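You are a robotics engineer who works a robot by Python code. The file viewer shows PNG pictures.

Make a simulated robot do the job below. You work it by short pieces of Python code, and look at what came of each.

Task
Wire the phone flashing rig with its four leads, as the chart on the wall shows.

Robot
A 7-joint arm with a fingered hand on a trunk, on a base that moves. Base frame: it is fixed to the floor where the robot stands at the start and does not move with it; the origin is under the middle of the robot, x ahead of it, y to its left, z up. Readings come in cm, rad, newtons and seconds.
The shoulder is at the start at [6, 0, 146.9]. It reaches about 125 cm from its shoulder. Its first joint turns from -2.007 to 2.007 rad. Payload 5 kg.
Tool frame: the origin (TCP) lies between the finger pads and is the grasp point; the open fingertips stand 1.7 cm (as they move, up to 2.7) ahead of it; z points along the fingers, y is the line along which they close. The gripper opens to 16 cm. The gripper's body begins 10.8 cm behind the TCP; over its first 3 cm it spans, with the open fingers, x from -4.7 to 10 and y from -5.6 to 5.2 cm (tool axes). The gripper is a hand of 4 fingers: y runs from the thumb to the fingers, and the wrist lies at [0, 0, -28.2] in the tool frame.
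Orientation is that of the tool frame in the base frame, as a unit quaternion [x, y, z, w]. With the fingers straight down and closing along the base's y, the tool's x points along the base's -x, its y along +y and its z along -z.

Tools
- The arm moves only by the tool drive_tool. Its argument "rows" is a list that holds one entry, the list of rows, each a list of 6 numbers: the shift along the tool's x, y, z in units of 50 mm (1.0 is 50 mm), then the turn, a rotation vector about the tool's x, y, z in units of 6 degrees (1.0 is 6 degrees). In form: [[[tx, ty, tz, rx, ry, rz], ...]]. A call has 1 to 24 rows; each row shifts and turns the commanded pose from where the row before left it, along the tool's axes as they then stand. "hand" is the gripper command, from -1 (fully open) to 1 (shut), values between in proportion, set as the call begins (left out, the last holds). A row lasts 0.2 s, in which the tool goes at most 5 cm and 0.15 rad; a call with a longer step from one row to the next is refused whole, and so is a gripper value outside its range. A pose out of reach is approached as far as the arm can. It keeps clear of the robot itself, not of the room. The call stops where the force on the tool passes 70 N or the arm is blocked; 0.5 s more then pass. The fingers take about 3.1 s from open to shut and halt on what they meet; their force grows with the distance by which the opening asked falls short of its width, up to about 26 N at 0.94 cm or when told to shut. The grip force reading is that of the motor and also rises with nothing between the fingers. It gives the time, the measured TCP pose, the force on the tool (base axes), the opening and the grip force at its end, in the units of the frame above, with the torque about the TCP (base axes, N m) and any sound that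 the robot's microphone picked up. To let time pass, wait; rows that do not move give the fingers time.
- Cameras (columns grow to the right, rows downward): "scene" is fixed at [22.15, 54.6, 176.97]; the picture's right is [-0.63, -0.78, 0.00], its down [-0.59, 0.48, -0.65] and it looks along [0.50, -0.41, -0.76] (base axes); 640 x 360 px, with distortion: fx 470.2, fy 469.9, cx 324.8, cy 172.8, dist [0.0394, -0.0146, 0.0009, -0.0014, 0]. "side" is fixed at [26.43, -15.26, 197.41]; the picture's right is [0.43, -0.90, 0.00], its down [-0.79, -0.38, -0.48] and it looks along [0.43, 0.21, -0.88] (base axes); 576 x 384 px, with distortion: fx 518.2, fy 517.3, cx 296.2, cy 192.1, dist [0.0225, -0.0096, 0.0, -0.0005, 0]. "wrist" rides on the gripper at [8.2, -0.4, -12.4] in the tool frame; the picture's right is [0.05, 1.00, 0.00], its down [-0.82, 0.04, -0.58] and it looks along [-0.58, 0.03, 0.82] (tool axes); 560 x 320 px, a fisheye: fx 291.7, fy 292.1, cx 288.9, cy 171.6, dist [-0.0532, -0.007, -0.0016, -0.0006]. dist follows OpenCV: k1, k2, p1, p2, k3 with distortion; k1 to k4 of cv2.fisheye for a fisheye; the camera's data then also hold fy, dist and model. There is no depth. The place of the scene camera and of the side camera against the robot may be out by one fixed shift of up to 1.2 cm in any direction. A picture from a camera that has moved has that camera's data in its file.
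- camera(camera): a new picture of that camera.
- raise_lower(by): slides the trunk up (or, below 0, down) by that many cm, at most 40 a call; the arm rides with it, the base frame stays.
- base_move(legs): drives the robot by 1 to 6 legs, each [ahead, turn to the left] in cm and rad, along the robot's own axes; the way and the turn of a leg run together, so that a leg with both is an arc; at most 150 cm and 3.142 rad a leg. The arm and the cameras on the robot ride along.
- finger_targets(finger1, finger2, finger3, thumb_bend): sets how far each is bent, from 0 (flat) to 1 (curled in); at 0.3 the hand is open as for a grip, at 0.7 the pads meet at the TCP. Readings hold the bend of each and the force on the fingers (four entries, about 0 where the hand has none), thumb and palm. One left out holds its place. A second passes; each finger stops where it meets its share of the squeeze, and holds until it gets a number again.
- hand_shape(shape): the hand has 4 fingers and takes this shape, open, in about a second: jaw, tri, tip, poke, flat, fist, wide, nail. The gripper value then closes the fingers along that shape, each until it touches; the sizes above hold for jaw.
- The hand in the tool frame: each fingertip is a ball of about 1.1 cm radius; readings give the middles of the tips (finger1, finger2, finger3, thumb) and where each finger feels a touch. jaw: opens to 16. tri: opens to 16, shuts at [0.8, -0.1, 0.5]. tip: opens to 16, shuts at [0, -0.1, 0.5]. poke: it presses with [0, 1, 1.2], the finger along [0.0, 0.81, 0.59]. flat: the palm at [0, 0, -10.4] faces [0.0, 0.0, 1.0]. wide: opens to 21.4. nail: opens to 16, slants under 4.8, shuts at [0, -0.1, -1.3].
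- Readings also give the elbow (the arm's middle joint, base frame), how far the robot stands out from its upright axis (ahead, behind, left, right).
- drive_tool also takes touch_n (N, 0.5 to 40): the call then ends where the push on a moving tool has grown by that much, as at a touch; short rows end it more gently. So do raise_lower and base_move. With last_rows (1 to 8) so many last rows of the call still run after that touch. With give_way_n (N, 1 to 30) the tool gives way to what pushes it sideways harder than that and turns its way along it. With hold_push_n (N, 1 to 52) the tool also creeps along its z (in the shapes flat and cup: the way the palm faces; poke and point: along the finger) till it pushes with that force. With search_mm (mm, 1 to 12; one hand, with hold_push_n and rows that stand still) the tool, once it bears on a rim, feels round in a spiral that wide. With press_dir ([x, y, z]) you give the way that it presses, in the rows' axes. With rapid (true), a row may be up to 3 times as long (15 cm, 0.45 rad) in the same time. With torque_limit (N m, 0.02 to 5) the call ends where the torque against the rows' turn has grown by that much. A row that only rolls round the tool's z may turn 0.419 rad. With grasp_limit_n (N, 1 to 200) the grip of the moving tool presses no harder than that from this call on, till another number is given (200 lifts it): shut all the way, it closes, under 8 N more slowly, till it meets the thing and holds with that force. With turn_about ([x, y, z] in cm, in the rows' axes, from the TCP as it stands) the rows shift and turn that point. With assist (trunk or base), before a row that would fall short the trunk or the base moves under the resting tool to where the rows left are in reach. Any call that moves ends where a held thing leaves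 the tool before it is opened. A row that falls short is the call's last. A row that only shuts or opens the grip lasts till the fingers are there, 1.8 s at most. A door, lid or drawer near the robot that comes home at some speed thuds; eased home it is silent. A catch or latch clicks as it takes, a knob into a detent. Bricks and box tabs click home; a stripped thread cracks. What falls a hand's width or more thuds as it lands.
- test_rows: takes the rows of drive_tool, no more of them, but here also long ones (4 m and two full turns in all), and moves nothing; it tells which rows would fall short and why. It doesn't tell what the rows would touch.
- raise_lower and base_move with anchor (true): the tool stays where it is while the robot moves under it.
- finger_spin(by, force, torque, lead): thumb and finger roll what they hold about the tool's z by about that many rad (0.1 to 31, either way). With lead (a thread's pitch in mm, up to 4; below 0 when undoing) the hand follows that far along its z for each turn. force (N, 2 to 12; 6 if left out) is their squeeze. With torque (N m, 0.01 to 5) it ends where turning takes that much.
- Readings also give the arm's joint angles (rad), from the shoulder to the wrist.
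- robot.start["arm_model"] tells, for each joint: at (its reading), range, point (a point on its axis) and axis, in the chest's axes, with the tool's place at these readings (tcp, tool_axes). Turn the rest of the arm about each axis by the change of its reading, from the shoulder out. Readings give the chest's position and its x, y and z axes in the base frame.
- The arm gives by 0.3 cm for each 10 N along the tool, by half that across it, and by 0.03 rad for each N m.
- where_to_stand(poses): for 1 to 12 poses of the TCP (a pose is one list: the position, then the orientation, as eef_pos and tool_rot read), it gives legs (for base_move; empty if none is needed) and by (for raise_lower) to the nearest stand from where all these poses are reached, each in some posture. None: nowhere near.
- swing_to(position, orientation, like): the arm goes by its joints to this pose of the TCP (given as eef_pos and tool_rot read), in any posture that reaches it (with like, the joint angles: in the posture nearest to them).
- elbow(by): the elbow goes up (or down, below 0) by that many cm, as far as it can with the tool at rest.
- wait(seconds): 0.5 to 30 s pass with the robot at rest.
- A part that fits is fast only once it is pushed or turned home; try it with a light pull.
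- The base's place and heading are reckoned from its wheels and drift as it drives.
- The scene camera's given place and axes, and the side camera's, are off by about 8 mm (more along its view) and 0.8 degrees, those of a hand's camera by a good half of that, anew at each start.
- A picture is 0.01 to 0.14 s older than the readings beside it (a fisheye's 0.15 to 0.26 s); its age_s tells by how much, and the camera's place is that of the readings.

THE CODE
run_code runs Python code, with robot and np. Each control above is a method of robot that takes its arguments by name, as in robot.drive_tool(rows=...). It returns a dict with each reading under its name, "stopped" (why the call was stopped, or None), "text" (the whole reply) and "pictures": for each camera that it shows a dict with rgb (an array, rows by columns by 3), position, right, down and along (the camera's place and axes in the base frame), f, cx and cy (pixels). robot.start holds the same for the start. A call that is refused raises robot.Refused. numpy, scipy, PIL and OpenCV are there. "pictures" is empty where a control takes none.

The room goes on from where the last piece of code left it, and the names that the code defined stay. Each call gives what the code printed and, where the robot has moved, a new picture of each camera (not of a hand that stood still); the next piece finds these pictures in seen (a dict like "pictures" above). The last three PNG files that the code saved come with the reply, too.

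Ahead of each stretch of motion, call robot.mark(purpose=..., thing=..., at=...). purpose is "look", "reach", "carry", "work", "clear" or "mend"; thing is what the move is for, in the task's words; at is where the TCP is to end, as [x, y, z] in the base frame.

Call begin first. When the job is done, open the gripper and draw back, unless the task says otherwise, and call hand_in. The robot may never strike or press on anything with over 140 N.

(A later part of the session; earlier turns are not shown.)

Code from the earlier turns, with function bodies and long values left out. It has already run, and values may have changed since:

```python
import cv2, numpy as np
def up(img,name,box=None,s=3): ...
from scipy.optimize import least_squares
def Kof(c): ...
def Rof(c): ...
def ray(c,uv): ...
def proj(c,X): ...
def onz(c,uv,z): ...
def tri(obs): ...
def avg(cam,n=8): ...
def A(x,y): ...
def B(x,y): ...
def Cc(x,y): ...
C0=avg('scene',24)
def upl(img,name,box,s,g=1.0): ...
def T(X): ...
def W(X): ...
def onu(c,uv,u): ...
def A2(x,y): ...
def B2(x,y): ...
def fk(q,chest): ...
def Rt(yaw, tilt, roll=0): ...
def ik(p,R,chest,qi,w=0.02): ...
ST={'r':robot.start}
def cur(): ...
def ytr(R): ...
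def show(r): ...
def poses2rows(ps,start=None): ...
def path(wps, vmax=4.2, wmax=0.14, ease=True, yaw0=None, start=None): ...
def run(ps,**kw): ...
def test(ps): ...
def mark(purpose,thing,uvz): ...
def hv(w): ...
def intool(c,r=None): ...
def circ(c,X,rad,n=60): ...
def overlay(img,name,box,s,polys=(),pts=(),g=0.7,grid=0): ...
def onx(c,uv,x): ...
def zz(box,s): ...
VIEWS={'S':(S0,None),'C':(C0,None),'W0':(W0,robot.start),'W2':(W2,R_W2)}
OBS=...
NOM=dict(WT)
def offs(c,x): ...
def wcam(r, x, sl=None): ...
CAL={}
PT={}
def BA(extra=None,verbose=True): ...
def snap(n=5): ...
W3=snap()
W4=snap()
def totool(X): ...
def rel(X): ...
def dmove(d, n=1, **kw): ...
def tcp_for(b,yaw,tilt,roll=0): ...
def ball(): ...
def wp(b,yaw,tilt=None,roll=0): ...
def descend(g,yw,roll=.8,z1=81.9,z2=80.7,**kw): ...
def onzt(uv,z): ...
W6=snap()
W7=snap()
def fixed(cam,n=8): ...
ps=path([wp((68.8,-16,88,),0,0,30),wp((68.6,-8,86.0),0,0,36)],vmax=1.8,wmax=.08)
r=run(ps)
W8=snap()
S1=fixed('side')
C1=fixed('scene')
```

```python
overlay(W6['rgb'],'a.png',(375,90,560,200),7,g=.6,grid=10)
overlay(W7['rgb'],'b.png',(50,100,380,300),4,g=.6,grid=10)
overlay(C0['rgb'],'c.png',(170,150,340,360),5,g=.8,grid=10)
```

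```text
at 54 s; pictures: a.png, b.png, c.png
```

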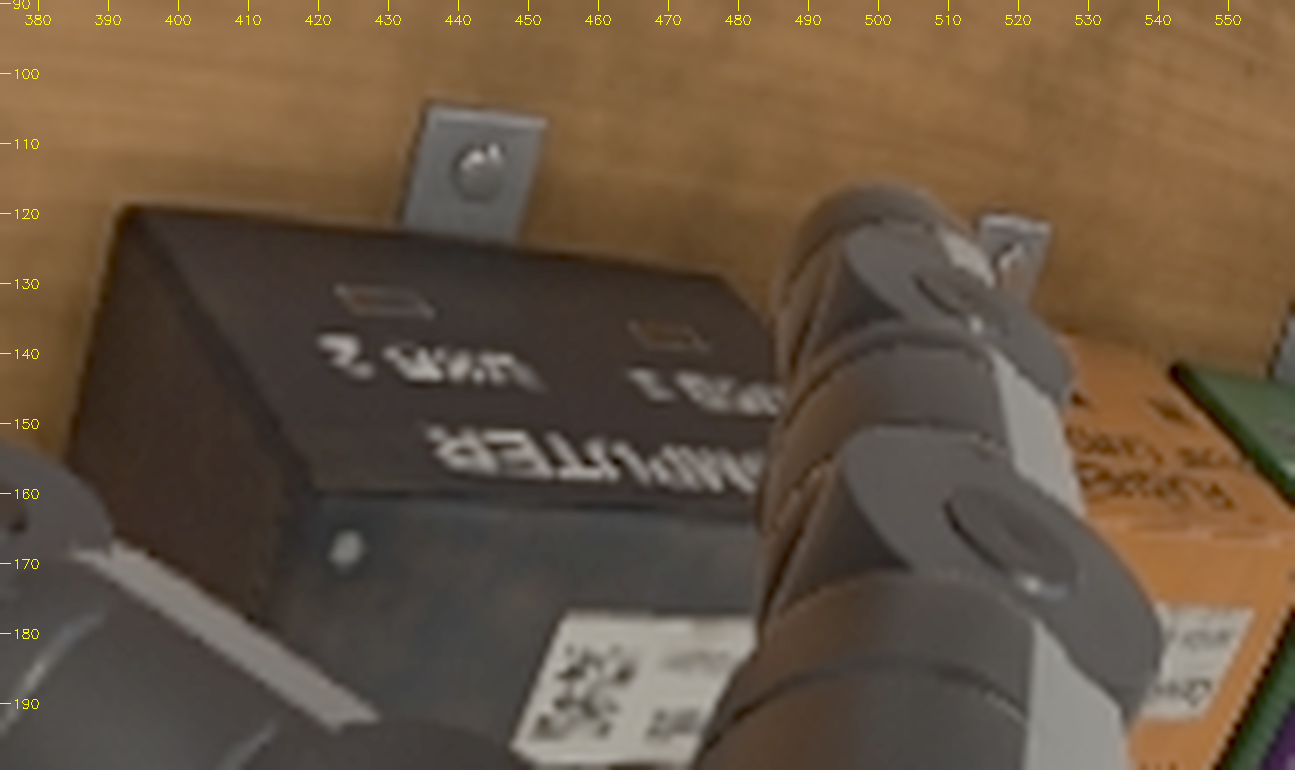

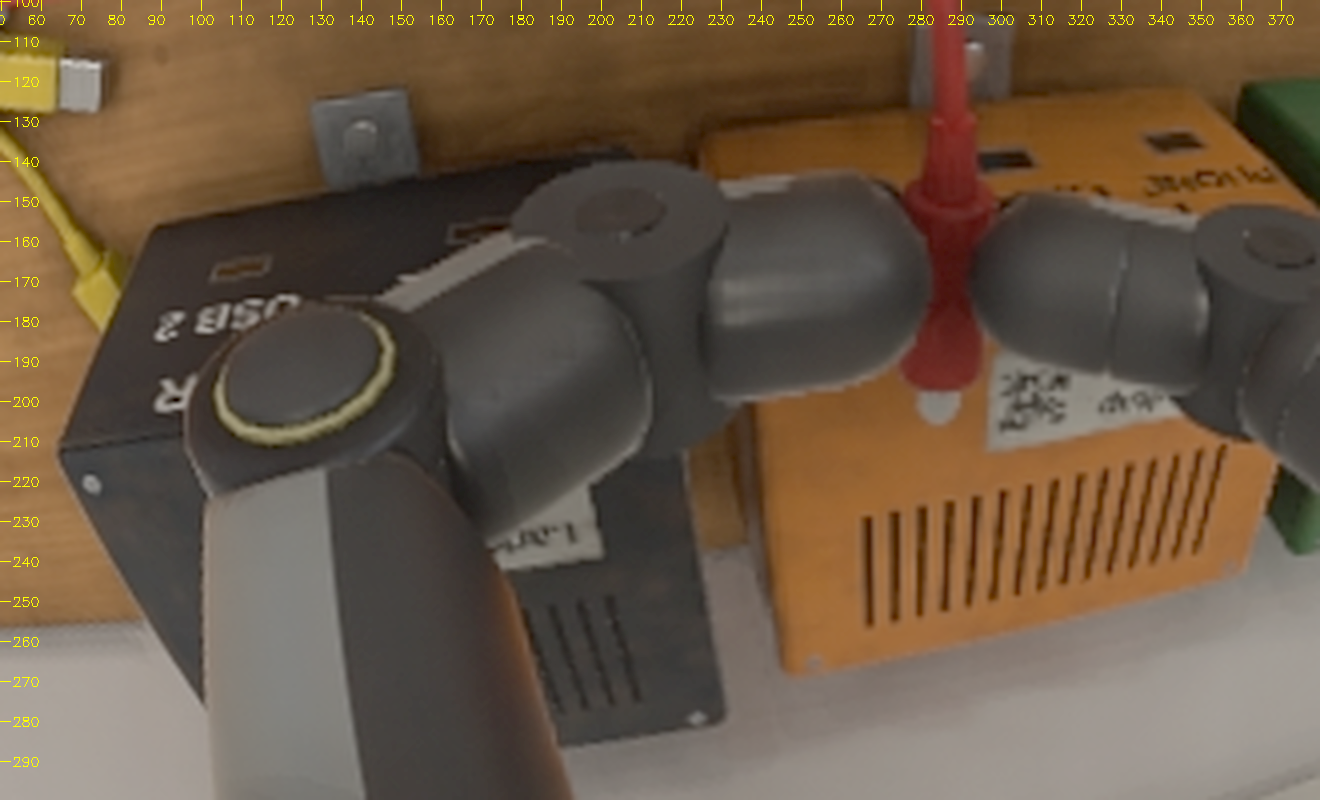

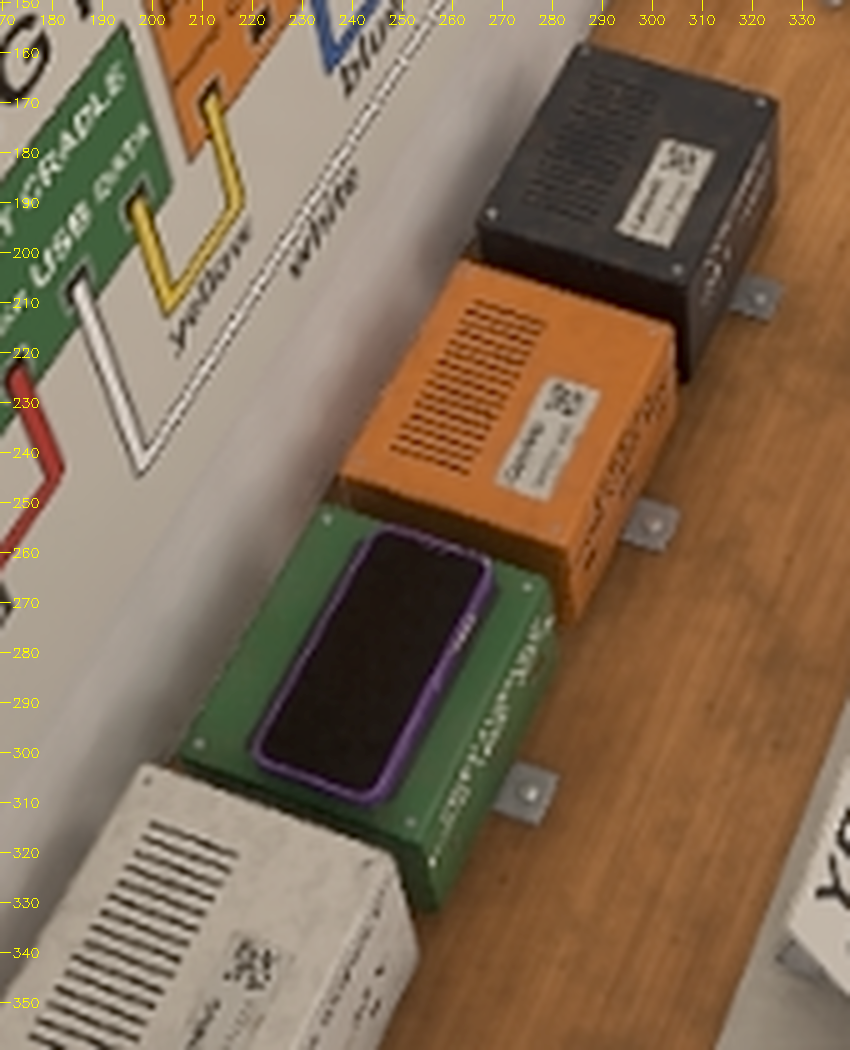

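```python
VIEWS.update(W6=(W6,W6['r']),W7=(W7,W7['r']),W8=(W8,W8['r']))
def add(view,box,s,d,sg=.6):
    f=zz(box,s)
    for k,p in d.items(): OBS.append((k,view,f(*p),sg))
add('W7',(270,90),6,{'CARD':(186,300),'PHONE':(440,273),'DATA':(724,245),'USB':(906,231),'POWER':(1047,220),'12V':(1236,207),'tabG':(829,106),'tabW':(1233,104),'gFR':(807,434),'gFL':(1221,362)})
add('W8',(280,90),6,{'tabG':(204,314),'tabW':(776,138),'12V':(803,296),'4V':(945,233),'gFR':(206,975)})
add('W8',(0,190),4.5,{'HOST':(404,376),'PHONE':(960,160),'oFL':(1220,386)})
add('W6',(375,90),7,{'tabK':(479,171),'USB2':(385,301),'USB1':(668,336),'kFR':(346,549),'tabO':(1012,257)})
add('W7',(50,100),4,{'tabK':(361,136),'USB2':(240,269),'kFR':(91,484),'kBL':(697,718),'oBR':(815,662),'oBL':(1231,568),'tabO':(968,60)})
add('C',(170,150),5,{'kFR':(761,102),'kBL':(491,214),'kFL':(678,269),'kBR':(586,52),'gFR':(527,587),'gFL':(410,821),'gBR':(327,518),'gBL':(199,743),'oFL':(558,527),'wFR':(367,860),'wBR':(148,780)},.4)
add('S',(70,145),10,{'4V':(332,720),'12V':(567,701),'POWER':(858,677),'USB':(1033,664),'DATA':(1203,651),'tabW':(482,802),'gFR':(1227,540),'gFL':(758,571),'gBR':(1229,199),'gBL':(780,236),'wFR':(600,530),'wBR':(626,188)},.4)
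add('S',(195,140),10,{'PHONE':(184,683),'CARD':(356,669),'HOST':(527,655),'USB1':(808,633),'USB2':(1037,615),'kFR':(1145,472),'kFL':(686,512),'kBL':(664,180),'kBR':(1107,145),'oFL':(104,574)},.4)
OBS.append(('tab far right','W6',np.array([186,489])/2.5,1.))
SOCK=['4V','12V','POWER','USB','DATA','PHONE','CARD','HOST','USB1','USB2']
def extra(X):
    z=np.array([X[n][2] for n in SOCK]);P_=np.array([T(X[n]) for n in SOCK]);A_=np.c_[np.ones(10),P_[:,1]]
    u=P_[:,0]-A_@np.linalg.lstsq(A_,P_[:,0],rcond=None)[0]
    return np.r_[(z-z.mean())/.05,u/.08,(X['tab near right'][2]-80.0)/.1]
BA(extra)
for n in SOCK+['tabW','tabG','tabO','tabK','wFR','gFR','oFL','kFR','sign TL','sign TR','sleeve','mat FR']: print(n,T(PT[n]))
print(offs(NOM,CAL['W'])['position'])
```

```text
cost 18.048089243443478 S [ 0.281  0.509 -0.471 -0.036  0.013 -0.416] C [ 0.056  0.138  0.142  0.062  0.128 -0.614] W [ 0.027  0.449 -0.388  0.217 -0.087 -0.091]
slack {'W0': array([ 0.02,  0.  ,  0.05,  0.  , -0.05, -0.01]), 'W2': array([-0.01, -0.02, -0.04,  0.06, -0.02, -0.03]), 'W6': array([-0.08,  0.01,  0.03,  0.02,  0.03, -0.01]), 'W7': array([0.03, 0.03, 0.01, 0.04, 0.03, 0.01]), 'W8': array([ 0.04, -0.01, -0.04, -0.06, -0.05,  0.03])}
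4V [72.665 15.315 83.298]
12V [72.71   9.687 83.29 ]
POWER [72.796  2.67  83.29 ]
USB [72.829 -1.501 83.303]
DATA [72.875 -5.75  83.282]
PHONE [ 72.933 -11.323  83.293]
CARD [ 72.97  -15.499  83.293]
HOST [ 73.028 -19.788  83.291]
USB1 [ 73.127 -26.752  83.293]
USB2 [ 73.15  -32.404  83.286]
tabW [71.417 12.421 80.571]
tabG [71.552 -1.437 80.46 ]
tabO [ 71.763 -15.478  80.483]
tabK [ 71.895 -29.574  80.467]
wFR [73.537  6.975 90.432]
gFR [73.688 -7.024 87.669]
oFL [ 73.666 -10.06   87.704]
kFR [ 74.018 -35.107  88.62 ]
sign TL [ 55.772   9.622 106.707]
sign TR [ 56.216 -32.397 106.845]
sleeve [ 51.338 -56.827  83.758]
mat FR [ 56.872 -60.747  80.329]
[  8.059  -0.364 -12.976]
at 54 s; pictures: none, as the robot has not moved
```

```python
WC=offs(NOM,CAL['W'])
SK={n:T(PT[n]) for n in SOCK}
YAW0=0.6
def wpt(tip,X,yaw,tilt,roll=0): return list(T(W(X)-Rt(yaw,tilt,roll)@np.array(tip)))+[yaw,tilt,roll]
def tipnow(tip):
    p,R=cur();return T(p+R@np.array(tip))
print([onzt(p,z) for p,z in [((287,153),-1.08),((284.5,197.3),-1.08),((284.1,204.5),-.78)]])
TIP=np.array([-2.73,-.2,-.5])
s=SK['POWER']
mark('carry','red plug to POWER',wpt(TIP,s-[.7,0,0],YAW0,0,42))
ps=path([wpt(TIP,s+[-1.3,-3.5,1.3],YAW0,0,42),wpt(TIP,s+[-.8,0,0.1],YAW0,0,42)],vmax=1.3,wmax=.05);test(ps)
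r=run(ps);print(r['fingertips'],tipnow(TIP),s)
def sockview(c,n,name='a.png',box=(230,140,350,250),s=9,w=.3,h=.3):
    X=SK[n];q=np.array([X+[0,a*w,b*h] for a,b in[(1,1),(1,-1),(-1,-1),(-1,1),(1,1)]])
    overlay(c['rgb'],name,box,s,[proj(c,W(q))],[proj(WC,TIP)],g=.55,grid=10)
W9=snap();sockview(W9,'POWER')
S1=fixed('side');C1=fixed('scene')
overlay(S1['rgb'],'b.png',(300,180,490,310),6,g=.9,grid=10)
overlay(C1['rgb'],'c.png',(220,110,450,340),4.5,g=.9,grid=10)
```

```text
[array([ 0.797, -0.172, -1.08 ]), array([-1.962, -0.182, -1.08 ]), array([-2.741, -0.179, -0.78 ])]
10 rows
every row is in reach
fingertips at the last pose, as now bent (base frame): [[51.4, 43.3, 91.9], [58.1, 38.0, 84.7], [56.6, 46.4, 91.8], [59.3, 36.0, 83.1]]
t 56.1 stop None | uvz [69.486  2.868 83.17 ] ytr [ 0.1 -0.4 42. ] F [ 0.4 -0.9 -0.1] w 12.37 gf 5.5 ff [0.0, 5.3, 0.0, 0.1, 5.9, 0.0]
   q [0.136, 1.292, 0.632, 1.682, 0.126, 0.55, -2.065] elb [ 45. -31. 140.] chest 129.78
   > touch: [-, [-0.3, 0.16, -0.26], -, [0.08, -0.8, -0.19]]
   > joints allow a turn about the tool's z of: [5.76, -1.745]
[[3.02, 11.91, -0.98], [-0.03, 1.11, -1.08], [-3.02, 11.82, -1.01], [-0.02, -1.79, -1.5]] [72.22   2.4   83.393] [72.796  2.67  83.29 ]
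at 56 s; pictures: scene, wrist, side, a.png, b.png, c.png
```

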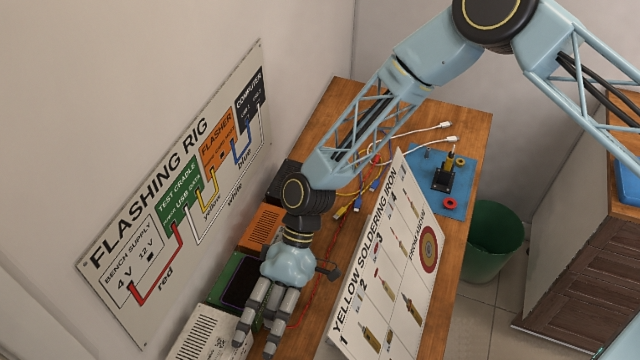

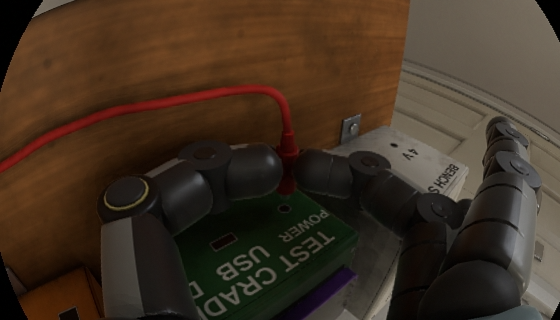

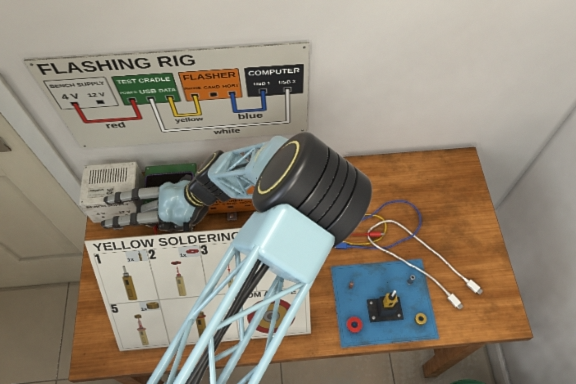

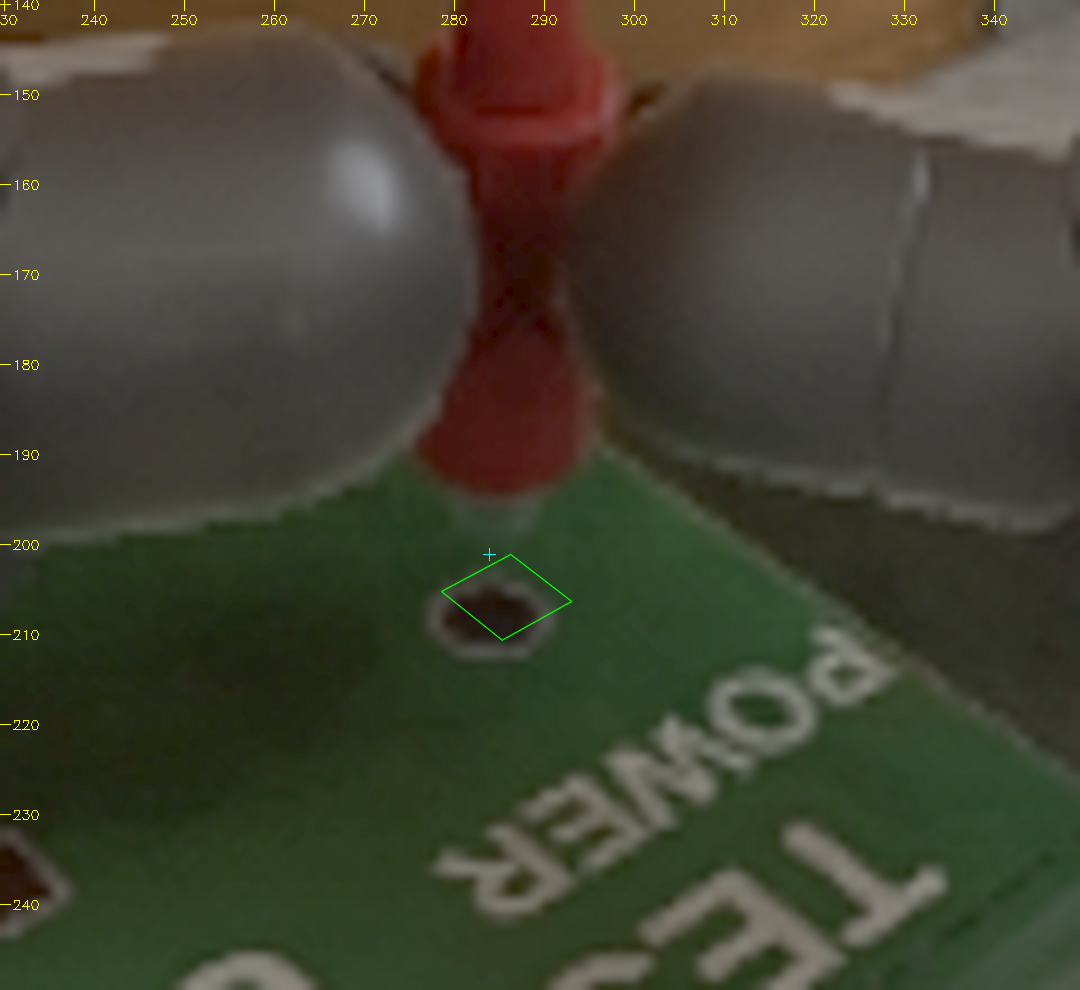

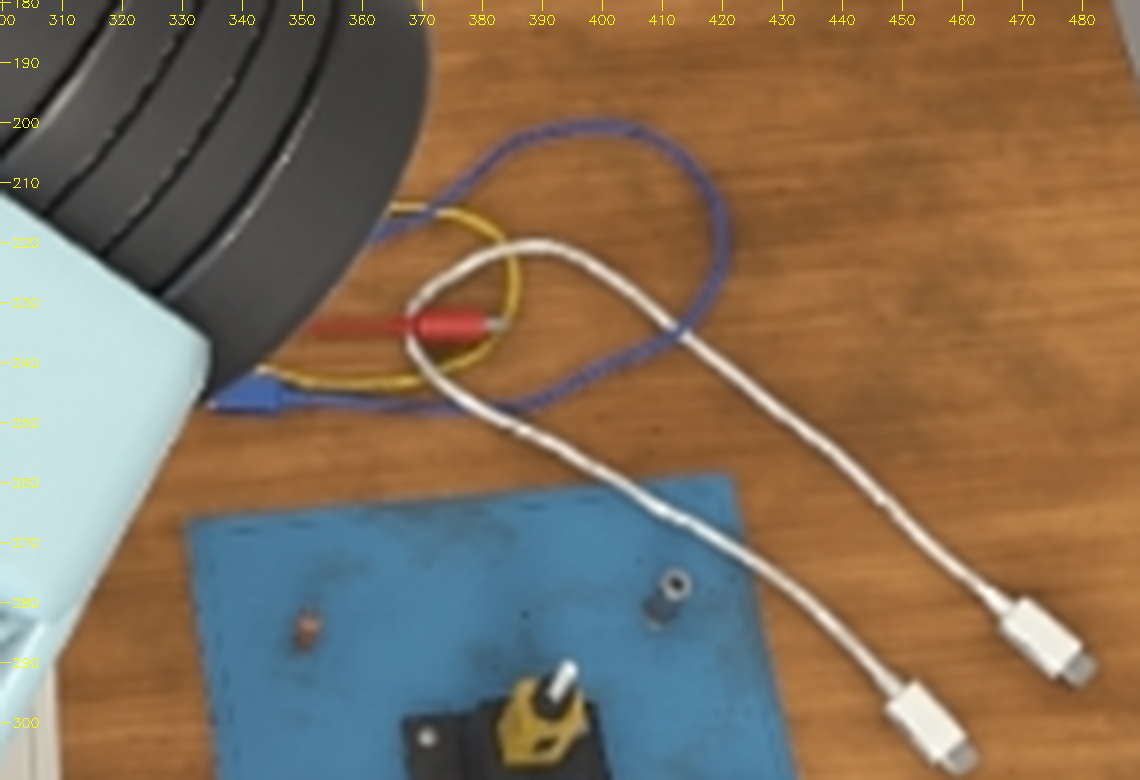

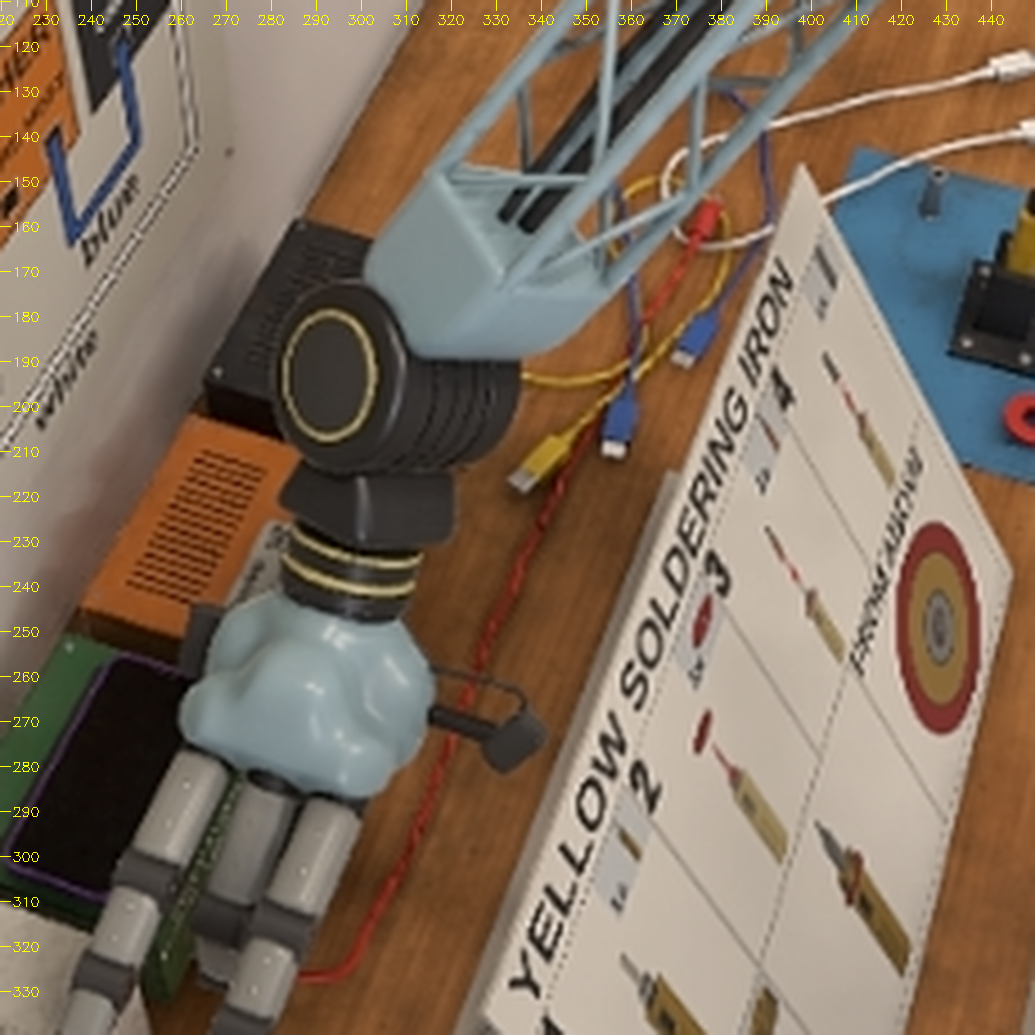

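```python
def fit_round(rear,front,tip,zc=-.5,verbose=True):
    # image points: top of rear edge, top of body's front edge, top of tip's end
    def model(x):
        p,yw,s,y0=x;a=np.array([-np.cos(p)*np.cos(yw),np.sin(yw),np.sin(p)*np.cos(yw)]);c=np.array([0,y0,zc])
        n=WC['position']-c;n-=a*(n@a);n/=np.linalg.norm(n)
        return a,c-a*s,n
    def f(x):
        a,r0,n=model(x)
        return (proj(WC,np.array([r0+.58*n,r0+2.777*a+.58*n,r0+3.617*a+.27*n]))-np.array([rear,front,tip])).ravel()
    s=least_squares(f,[0,0,.7,-.2]);a,r0,n=model(s.x)
    if verbose: print('pitch',np.degrees(s.x[0]).round(1),'yaw',np.degrees(s.x[1]).round(1),'rear behind',s.x[2].round(2),'tip',r0+3.617*a,'res',s.fun.round(1))
    return r0+3.617*a,a
fit_round((287,153),(284.5,197.3),(284.1,204.5))
fit_round((287,160.5),(285.5,196),(285.3,200.5))
TIP,AXS=fit_round((287,156),(285.0,194.7),(284.6,199.5))
# socket in tool frame from this picture, on the face plane
X=onu(W9,(284.0,208.4),SK['POWER'][0]);print(T(X),totool(X), 'tip',tipnow(TIP))
print(T(onu(W9,(223,241.5),SK['USB'][0])),SK['USB'])
overlay(W9['rgb'],'a.png',(190,130,430,300),5.5,g=.5,grid=10)
```

```text
pitch 1.1 yaw -0.2 rear behind 0.81 tip [-2.804 -0.174 -0.448] res [-0.   0.1  0.  -0.3 -0.   0.2]
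pitch 12.4 yaw 0.7 rear behind 0.58 tip [-2.965 -0.108  0.154] res [ 0.   0.  -0.  -0.1  0.   0. ]
pitch 9.7 yaw 0.1 rear behind 0.81 tip [-2.764 -0.149 -0.027] res [ 0.   0.1 -0.1 -0.4  0.1  0.3]
[72.796  2.437 83.398] [-3.305 -0.169 -0.484] tip [72.251  2.755 83.075]
[72.829 -1.734 83.394] [72.829 -1.501 83.303]
at 56 s; pictures: a.png
```

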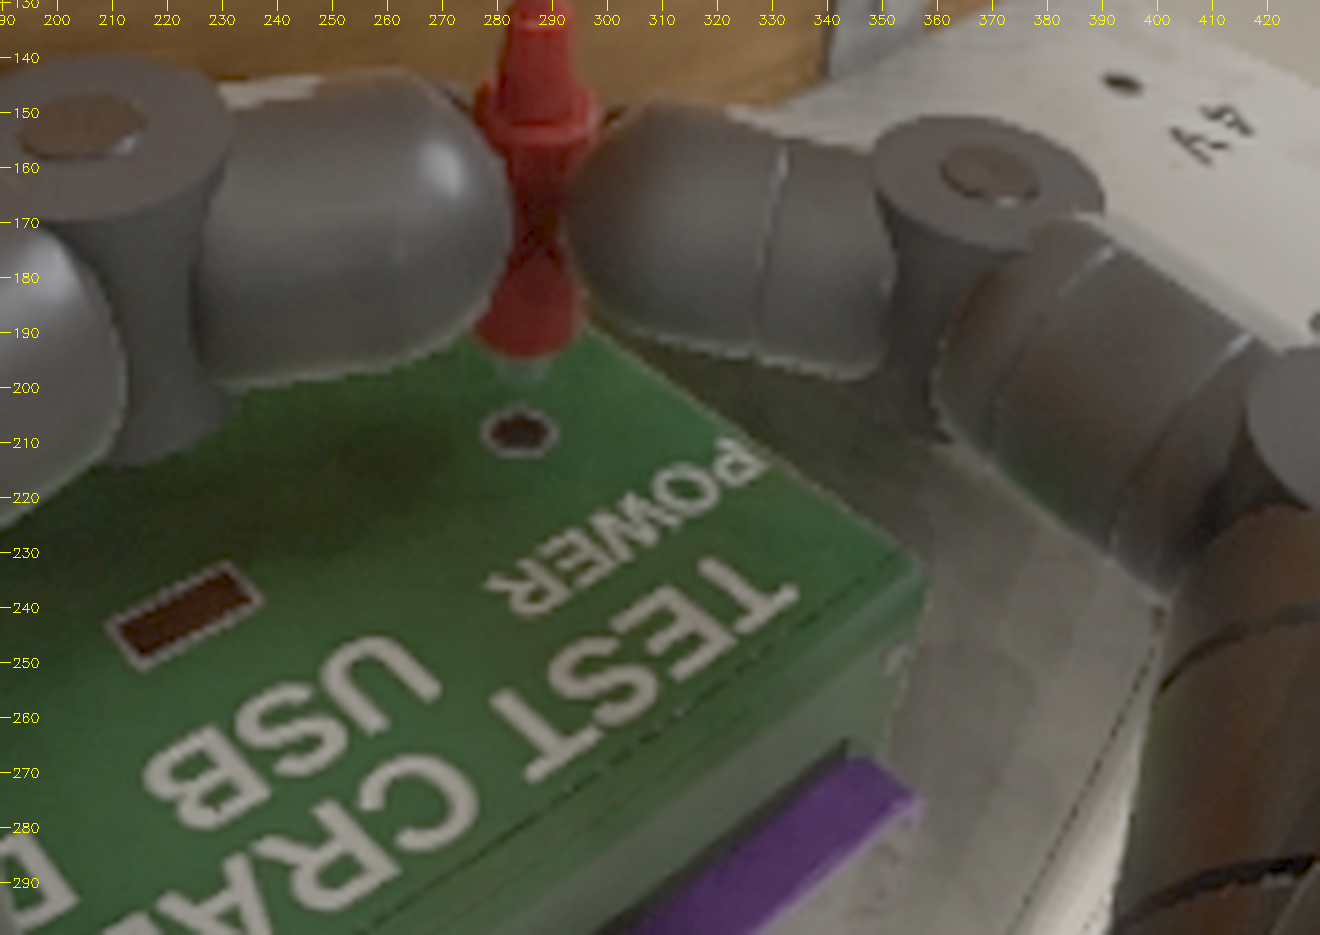

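```python
for nm,v in [('W3',W3),('W4',W4),('W6',W6),('W7',W7),('W8',W8),('W9',W9)]:
    t=intool(v['raw'],v['r']);print(nm,t['position'],t['along'],t['right'],CAL['cams'].get(nm,{}).get('position',np.zeros(3))-v['raw']['position'] if nm in CAL['cams'] else '')
c=offs(W9['raw'],CAL['W']);print(T(onu(c,(284.0,208.4),SK['POWER'][0])),SK['POWER'])
r=ST['r'];P_,R_,_=fk(np.array(r['joint angles']),np.array(r['chest position']));print(T(P_),T(r['eef_pos']))
print(robot.camera(camera='wrist')['eef_pos'],r['eef_pos'])
```

```text
W3 [  8.155  -0.287 -12.28 ] [-0.576  0.031  0.817] [ 0.052  0.999 -0.001] 
W4 [  8.055  -0.445 -12.397] [-0.576  0.031  0.817] [ 0.052  0.999 -0.001] 
W6 [  8.276  -0.407 -12.493] [-0.576  0.029  0.817] [0.051 0.999 0.001] [0.093 0.148 0.516]
W7 [  8.154  -0.545 -12.491] [-0.576  0.03   0.817] [ 0.051  0.999 -0.001] [0.106 0.09  0.526]
W8 [  8.064  -0.493 -12.538] [-0.577  0.029  0.816] [0.051 0.999 0.001] [ 0.116 -0.13   0.405]
W9 [  8.167  -0.419 -12.396] [-0.577  0.029  0.816] [0.054 0.999 0.003] 
[72.796  2.448 83.473] [72.796  2.67  83.29 ]
[69.403  3.049 83.116] [69.486  2.868 83.17 ]
Traceback (most recent call last):
  File "code41", line 6, in <module>
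    print(robot.camera(camera='wrist')['eef_pos'],r['eef_pos'])
          ~~~~~~~~~~~~~~~~~~~~~~~~~~~~^^^^^^^^^^^
KeyError: 'eef_pos'
at 56 s; pictures: none, as the robot has not moved
```

```python
s=T(X)
ps=path([wpt(TIP,s+[-.3,0,0],YAW0,9.5,42)],vmax=.5,wmax=.04)
r=run(ps);print(r['fingertips'],tipnow(TIP),s)
W10=snap();sockview(W10,'POWER',box=(240,135,340,225),s=11)
```

```text
t 57.8 stop None | uvz [69.606  2.972 83.25 ] ytr [ 0.9  9.6 42. ] F [ 0.6 -1.4 -0.3] w 12.37 gf 5.0 ff [0.1, 5.3, 0.0, 0.0, 6.0, 0.1]
   q [0.232, 1.319, 0.705, 1.794, 0.133, 0.325, -2.131] elb [ 42. -35. 139.] chest 129.78
   > touch: [-, [-0.32, 0.27, -0.23], -, [0.03, -0.76, -0.21]]
   > joints allow a turn about the tool's z of: [5.934, -1.92]
[[3.02, 11.91, -0.98], [-0.03, 1.11, -1.08], [-3.02, 11.82, -1.01], [-0.02, -1.79, -1.5]] [72.334  2.579 83.511] [72.796  2.437 83.398]
at 58 s; pictures: scene, wrist, side, a.png
```

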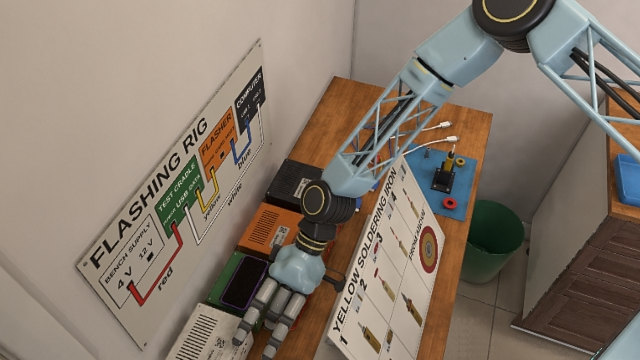

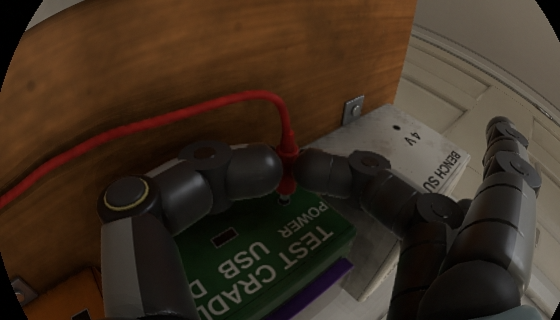

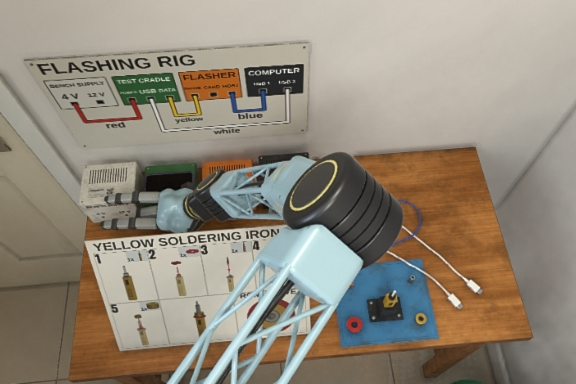

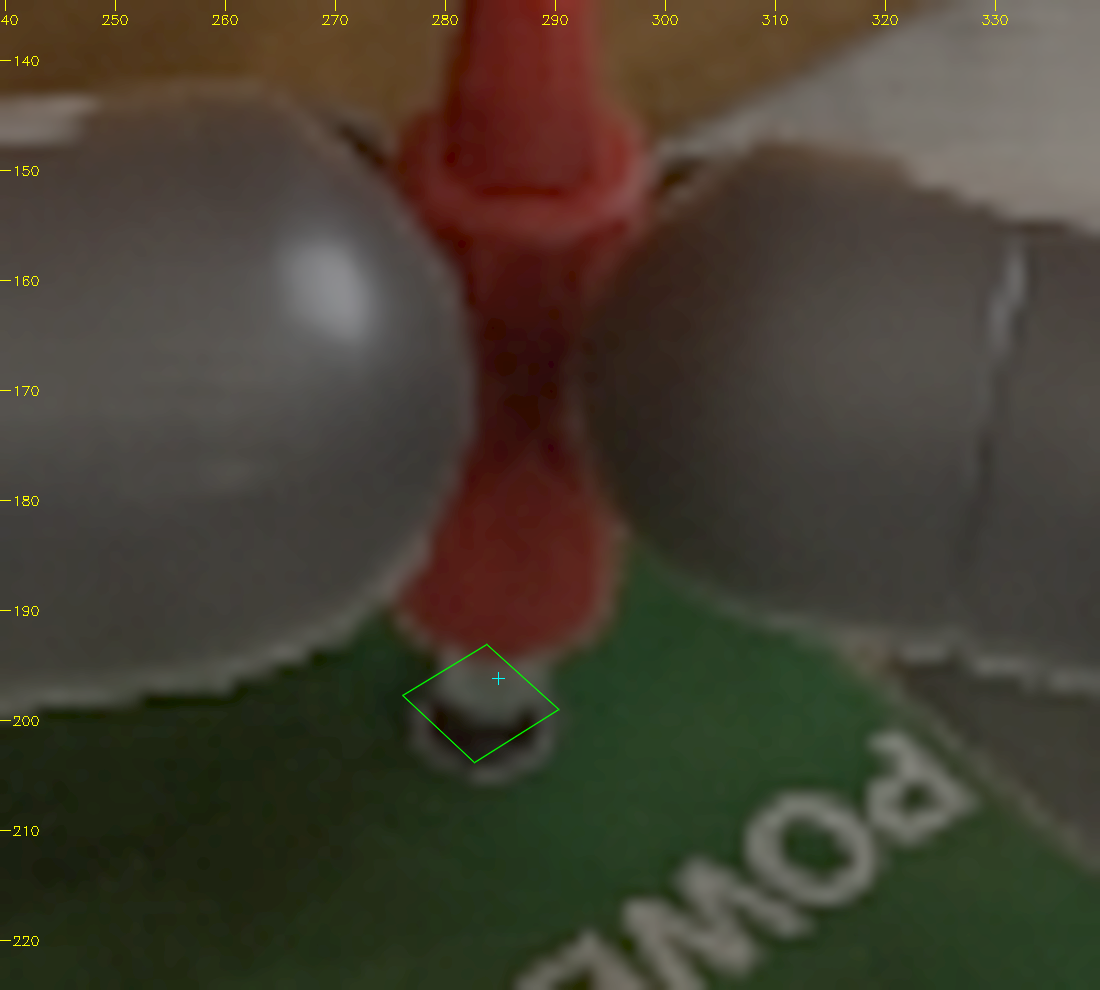

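```python
IN=np.array([np.cos(np.radians(YAW0)),np.sin(np.radians(YAW0)),0])
p,R=cur();corr=T(R@np.array([0,-.05,0]))
mark('work','red plug into POWER',T(p)+1.2*IN)
def steps(ds,**kw):
    p,R=cur();return show(robot.drive_tool(rows=[[[float(x) for x in R.T@W(d)/5]+[0,0,0] for d in ds]],**kw))
r=steps([corr+.1*IN]+[.13*IN]*10,touch_n=5);print(r['fingertips'],tipnow(TIP),s)
W10=snap();sockview(W10,'POWER',box=(240,135,340,225),s=11)
```

```text
t 60.4 stop None | uvz [71.004  2.958 83.   ] ytr [ 1.   9.6 42. ] F [-2.7 -0.6  0.5] w 12.37 gf 5.7 ff [0.0, 5.6, 0.1, 0.0, 5.5, 0.0]
   q [0.216, 1.323, 0.703, 1.758, 0.131, 0.347, -2.121] elb [ 43. -35. 139.] chest 129.78
   > touch: [-, [-0.53, 0.43, -0.2], -, [-0.11, -0.74, -0.15]]
   > joints allow a turn about the tool's z of: [5.934, -1.92]
[[3.02, 11.91, -0.98], [-0.03, 1.11, -1.08], [-3.02, 11.82, -1.01], [-0.02, -1.79, -1.5]] [73.732  2.566 83.262] [72.796  2.437 83.398]
at 61 s; pictures: scene, wrist, side, a.png
```

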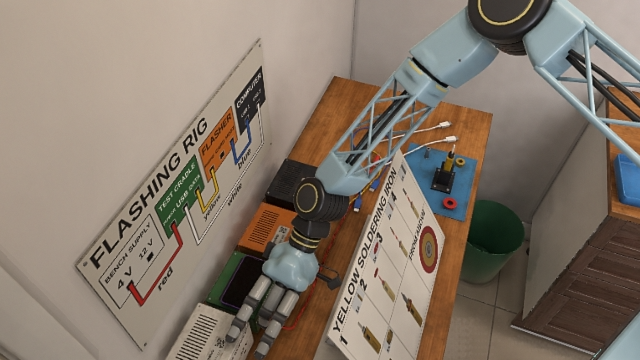

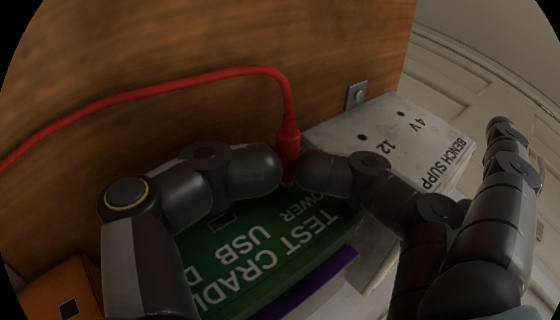

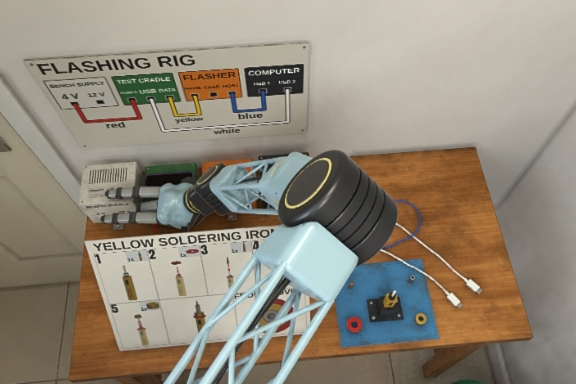

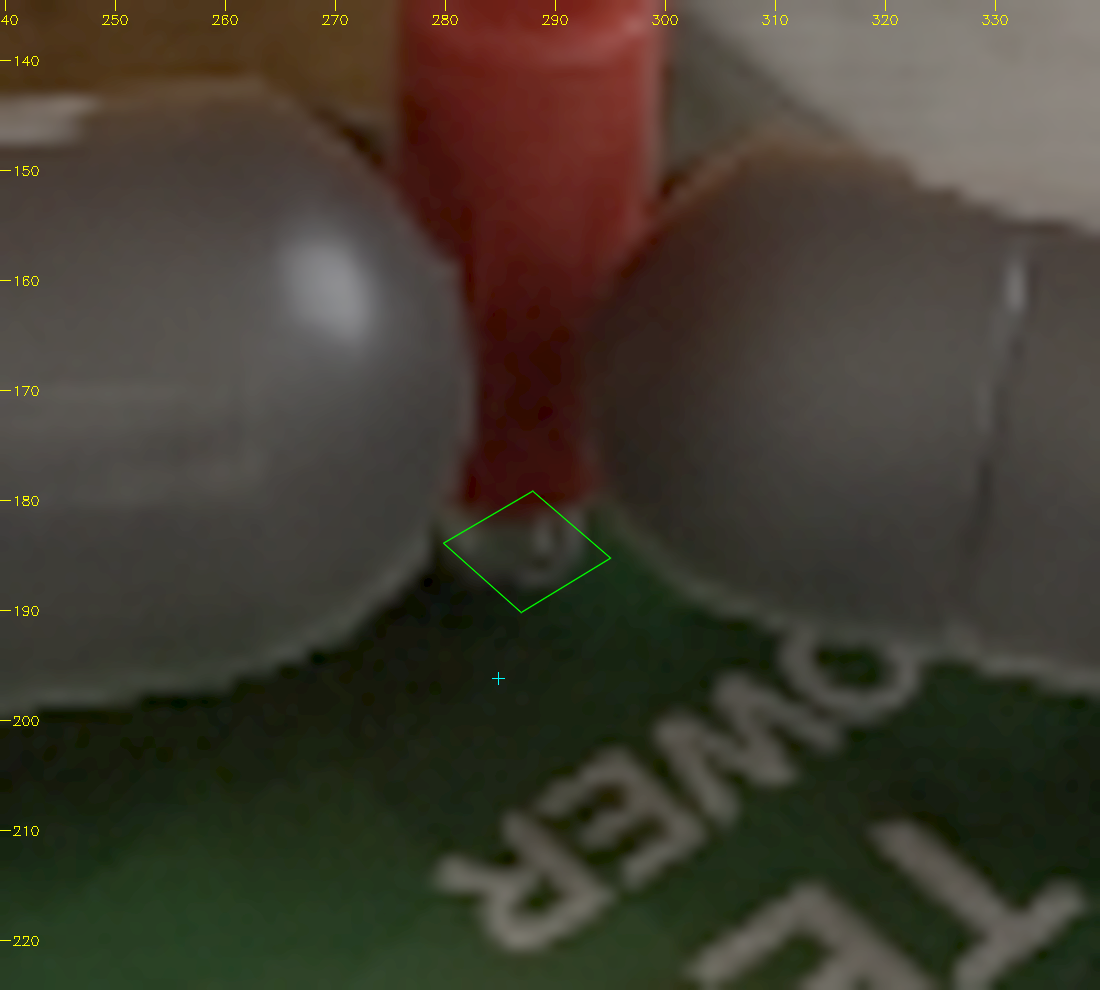

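```python
def enh(c,name,box,s,n=30,lo=1,hi=99,polys=(),pts=()):
    L=np.mean([robot.camera(camera=c)['pictures'][c]['rgb'].astype(np.float32) for i in range(n)],0)
    sub=L[box[1]:box[3],box[0]:box[2]];a,b=np.percentile(sub,[lo,hi])
    im=np.clip((L-a)/(b-a),0,1)*255
    overlay(im.astype(np.uint8),name,box,s,polys,pts,g=.7,grid=5)
enh('wrist','a.png',(266,170,308,200),26)
enh('wrist','b.png',(255,105,320,200),11)
```

```text
at 61 s; pictures: a.png, b.png
```

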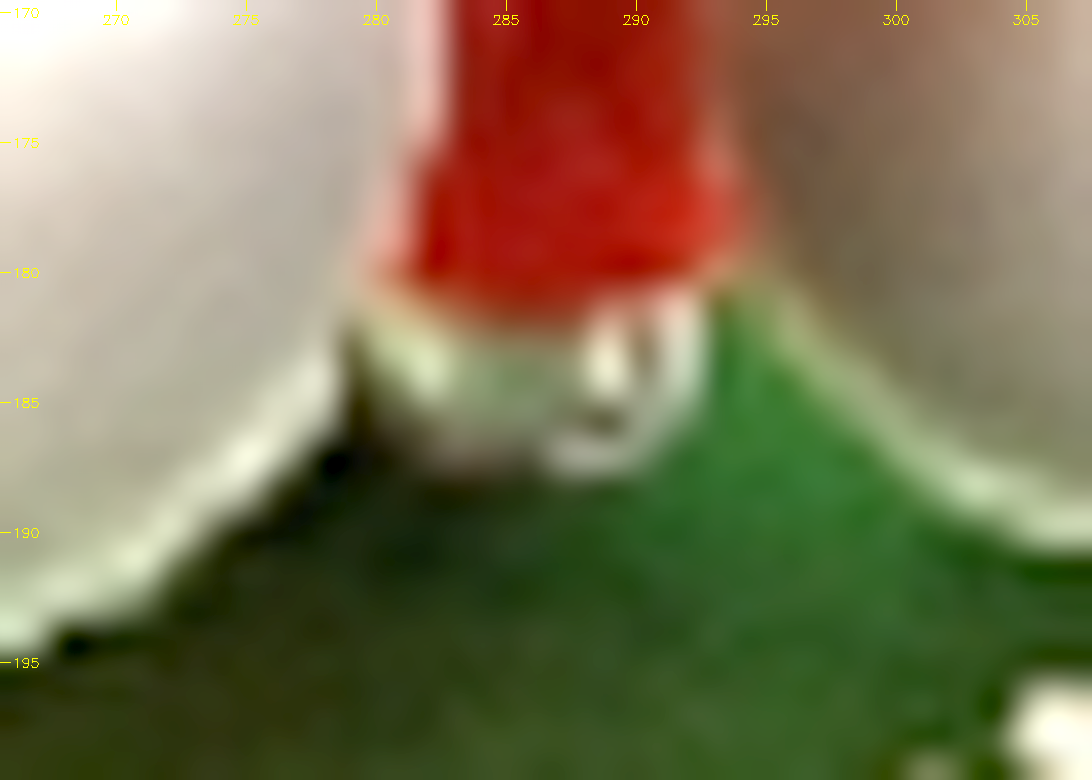

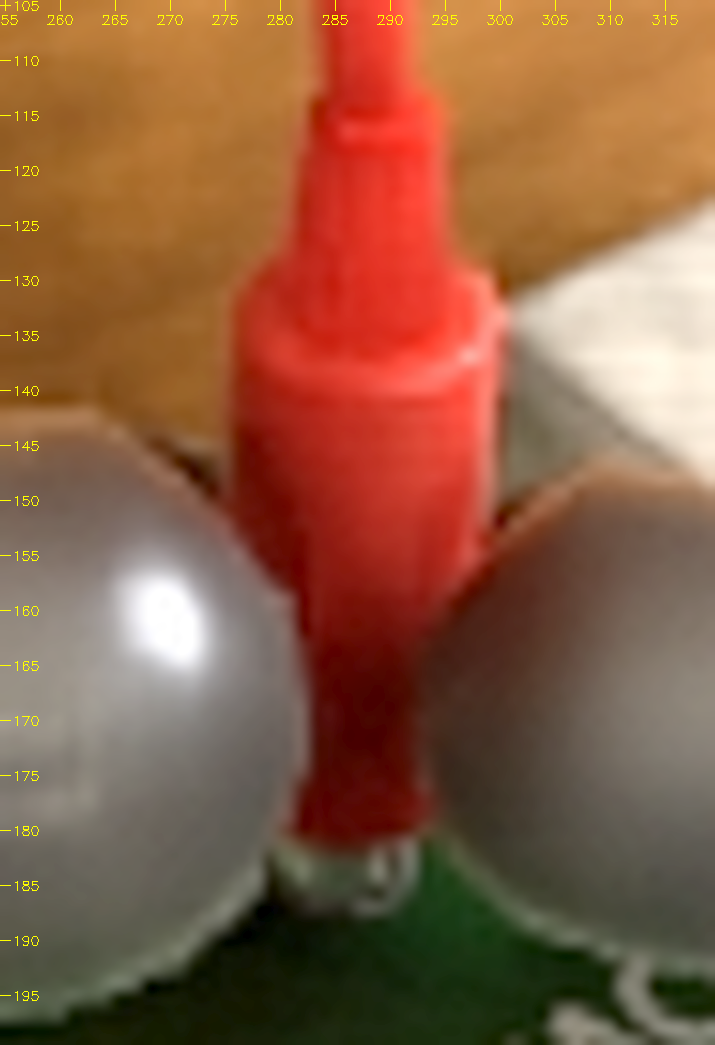

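```python
r=show(robot.finger_targets(finger2=0.9));print(r['bend'],r['fingertips'])
W10=snap();sockview(W10,'POWER',box=(240,110,340,210),s=10)
```

```text
t 61.4 stop None | uvz [71.006  2.922 83.   ] ytr [ 1.   9.6 42. ] F [-1.7 -1.2  0.4] w 13.04 gf 4.5 ff [0.1, 4.6, 0.0, 0.1, 4.8, 0.0]
   q [0.216, 1.323, 0.703, 1.758, 0.131, 0.347, -2.121] elb [ 43. -35. 139.] chest 129.78
   > mean force: [-1.58, -1.24, 0.66]
   > touch: [-, [-0.33, 0.34, -0.17], -, [0.02, -0.79, -0.19]]
[0.0, 0.74, 0.0, 0.59] [[2.97, 12.61, -1.63], [0.03, 1.09, -1.05], [-3.09, 12.54, -1.51], [-0.02, -1.79, -1.5]]
at 61 s; pictures: scene, wrist, side, a.png
```

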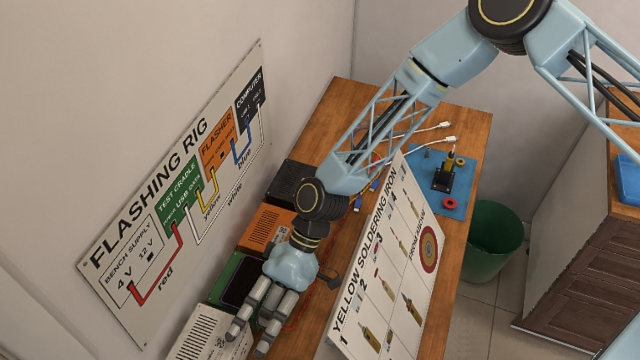

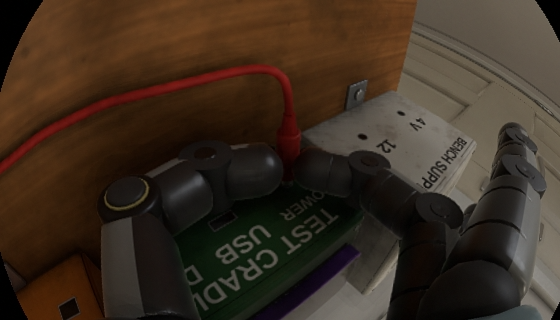

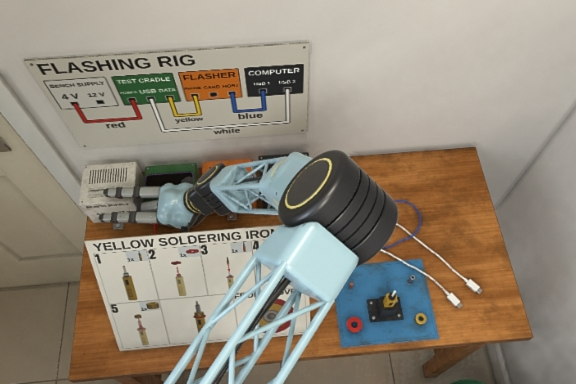

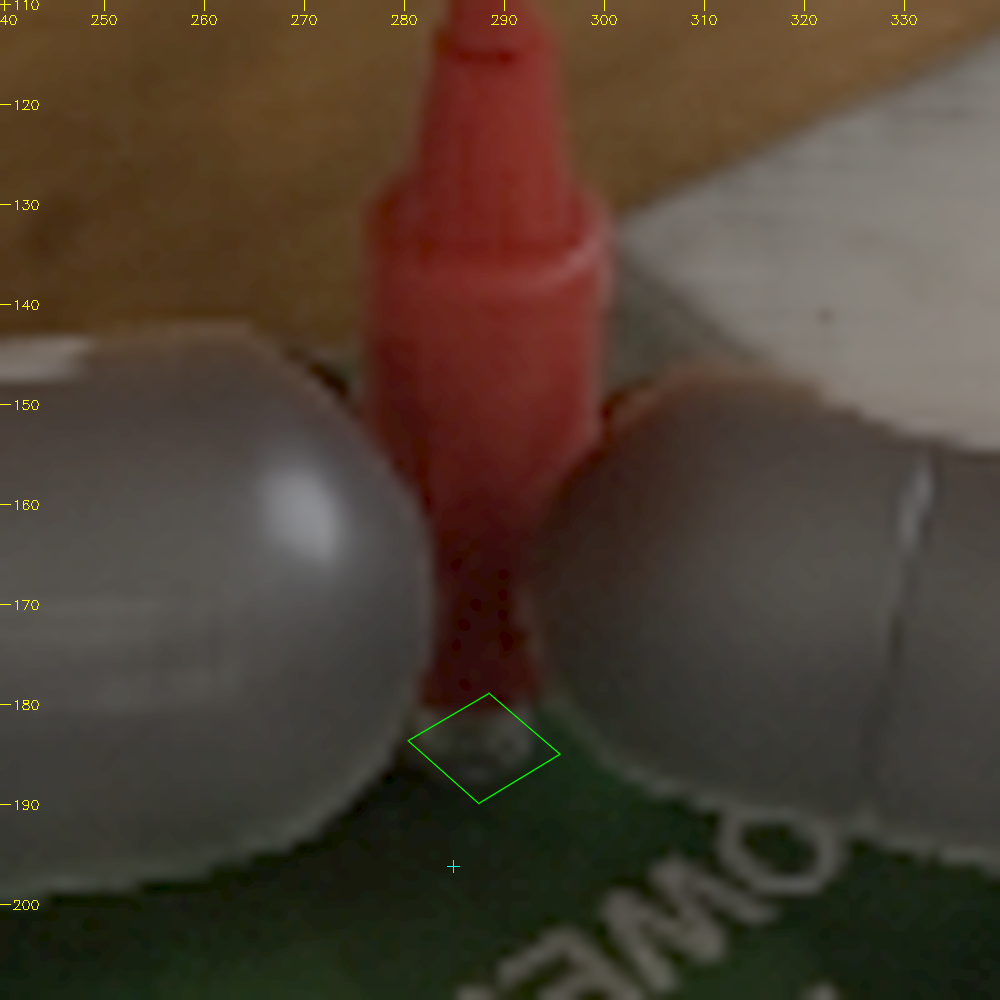

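```python
r=show(robot.drive_tool(rows=[[[0]*6]],grasp_limit_n=200));print(r['bend'],r['fingertips'])
r=show(robot.finger_targets(finger2=1.0));print(r['bend'],r['fingertips'])
W10=snap();sockview(W10,'POWER',box=(240,110,340,210),s=10)
```

```text
t 61.7 stop None | uvz [71.006  2.922 83.   ] ytr [ 1.   9.6 42. ] F [-2.  -1.7  1. ] w 13.12 gf 4.4 ff [0.0, 4.7, 0.0, 0.1, 4.7, 0.1]
   q [0.216, 1.323, 0.703, 1.758, 0.131, 0.347, -2.121] elb [ 43. -35. 139.] chest 129.78
   > mean force: [-1.38, -1.7, 1.03]
   > touch: [-, [-0.3, 0.43, -0.25], -, [0.05, -0.78, -0.23]]
   > joints allow a turn about the tool's z of: [5.934, -1.92]
[0.0, 0.74, 0.01, 0.59] [[2.97, 12.61, -1.63], [0.03, 1.09, -1.05], [-3.09, 12.54, -1.51], [-0.02, -1.79, -1.5]]
t 62.6 stop None | uvz [71.007  2.944 83.02 ] ytr [ 1.   9.6 42. ] F [-2.   0.1  2.1] w 13.12 gf 6.4 ff [0.1, 7.4, 0.1, 0.0, 6.2, 0.0]
   q [0.216, 1.323, 0.703, 1.758, 0.131, 0.347, -2.121] elb [ 43. -35. 139.] chest 129.78
   > mean force: [-1.14, -1.35, 1.16]
   > touch: [-, [-0.21, 0.3, -0.2], -, [0.25, -0.88, -0.04]]
[0.0, 0.74, 0.0, 0.59] [[2.97, 12.61, -1.63], [0.04, 1.01, -0.95], [-3.06, 12.58, -1.61], [-0.01, -1.69, -1.26]]
at 63 s; pictures: scene, wrist, side, a.png
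```

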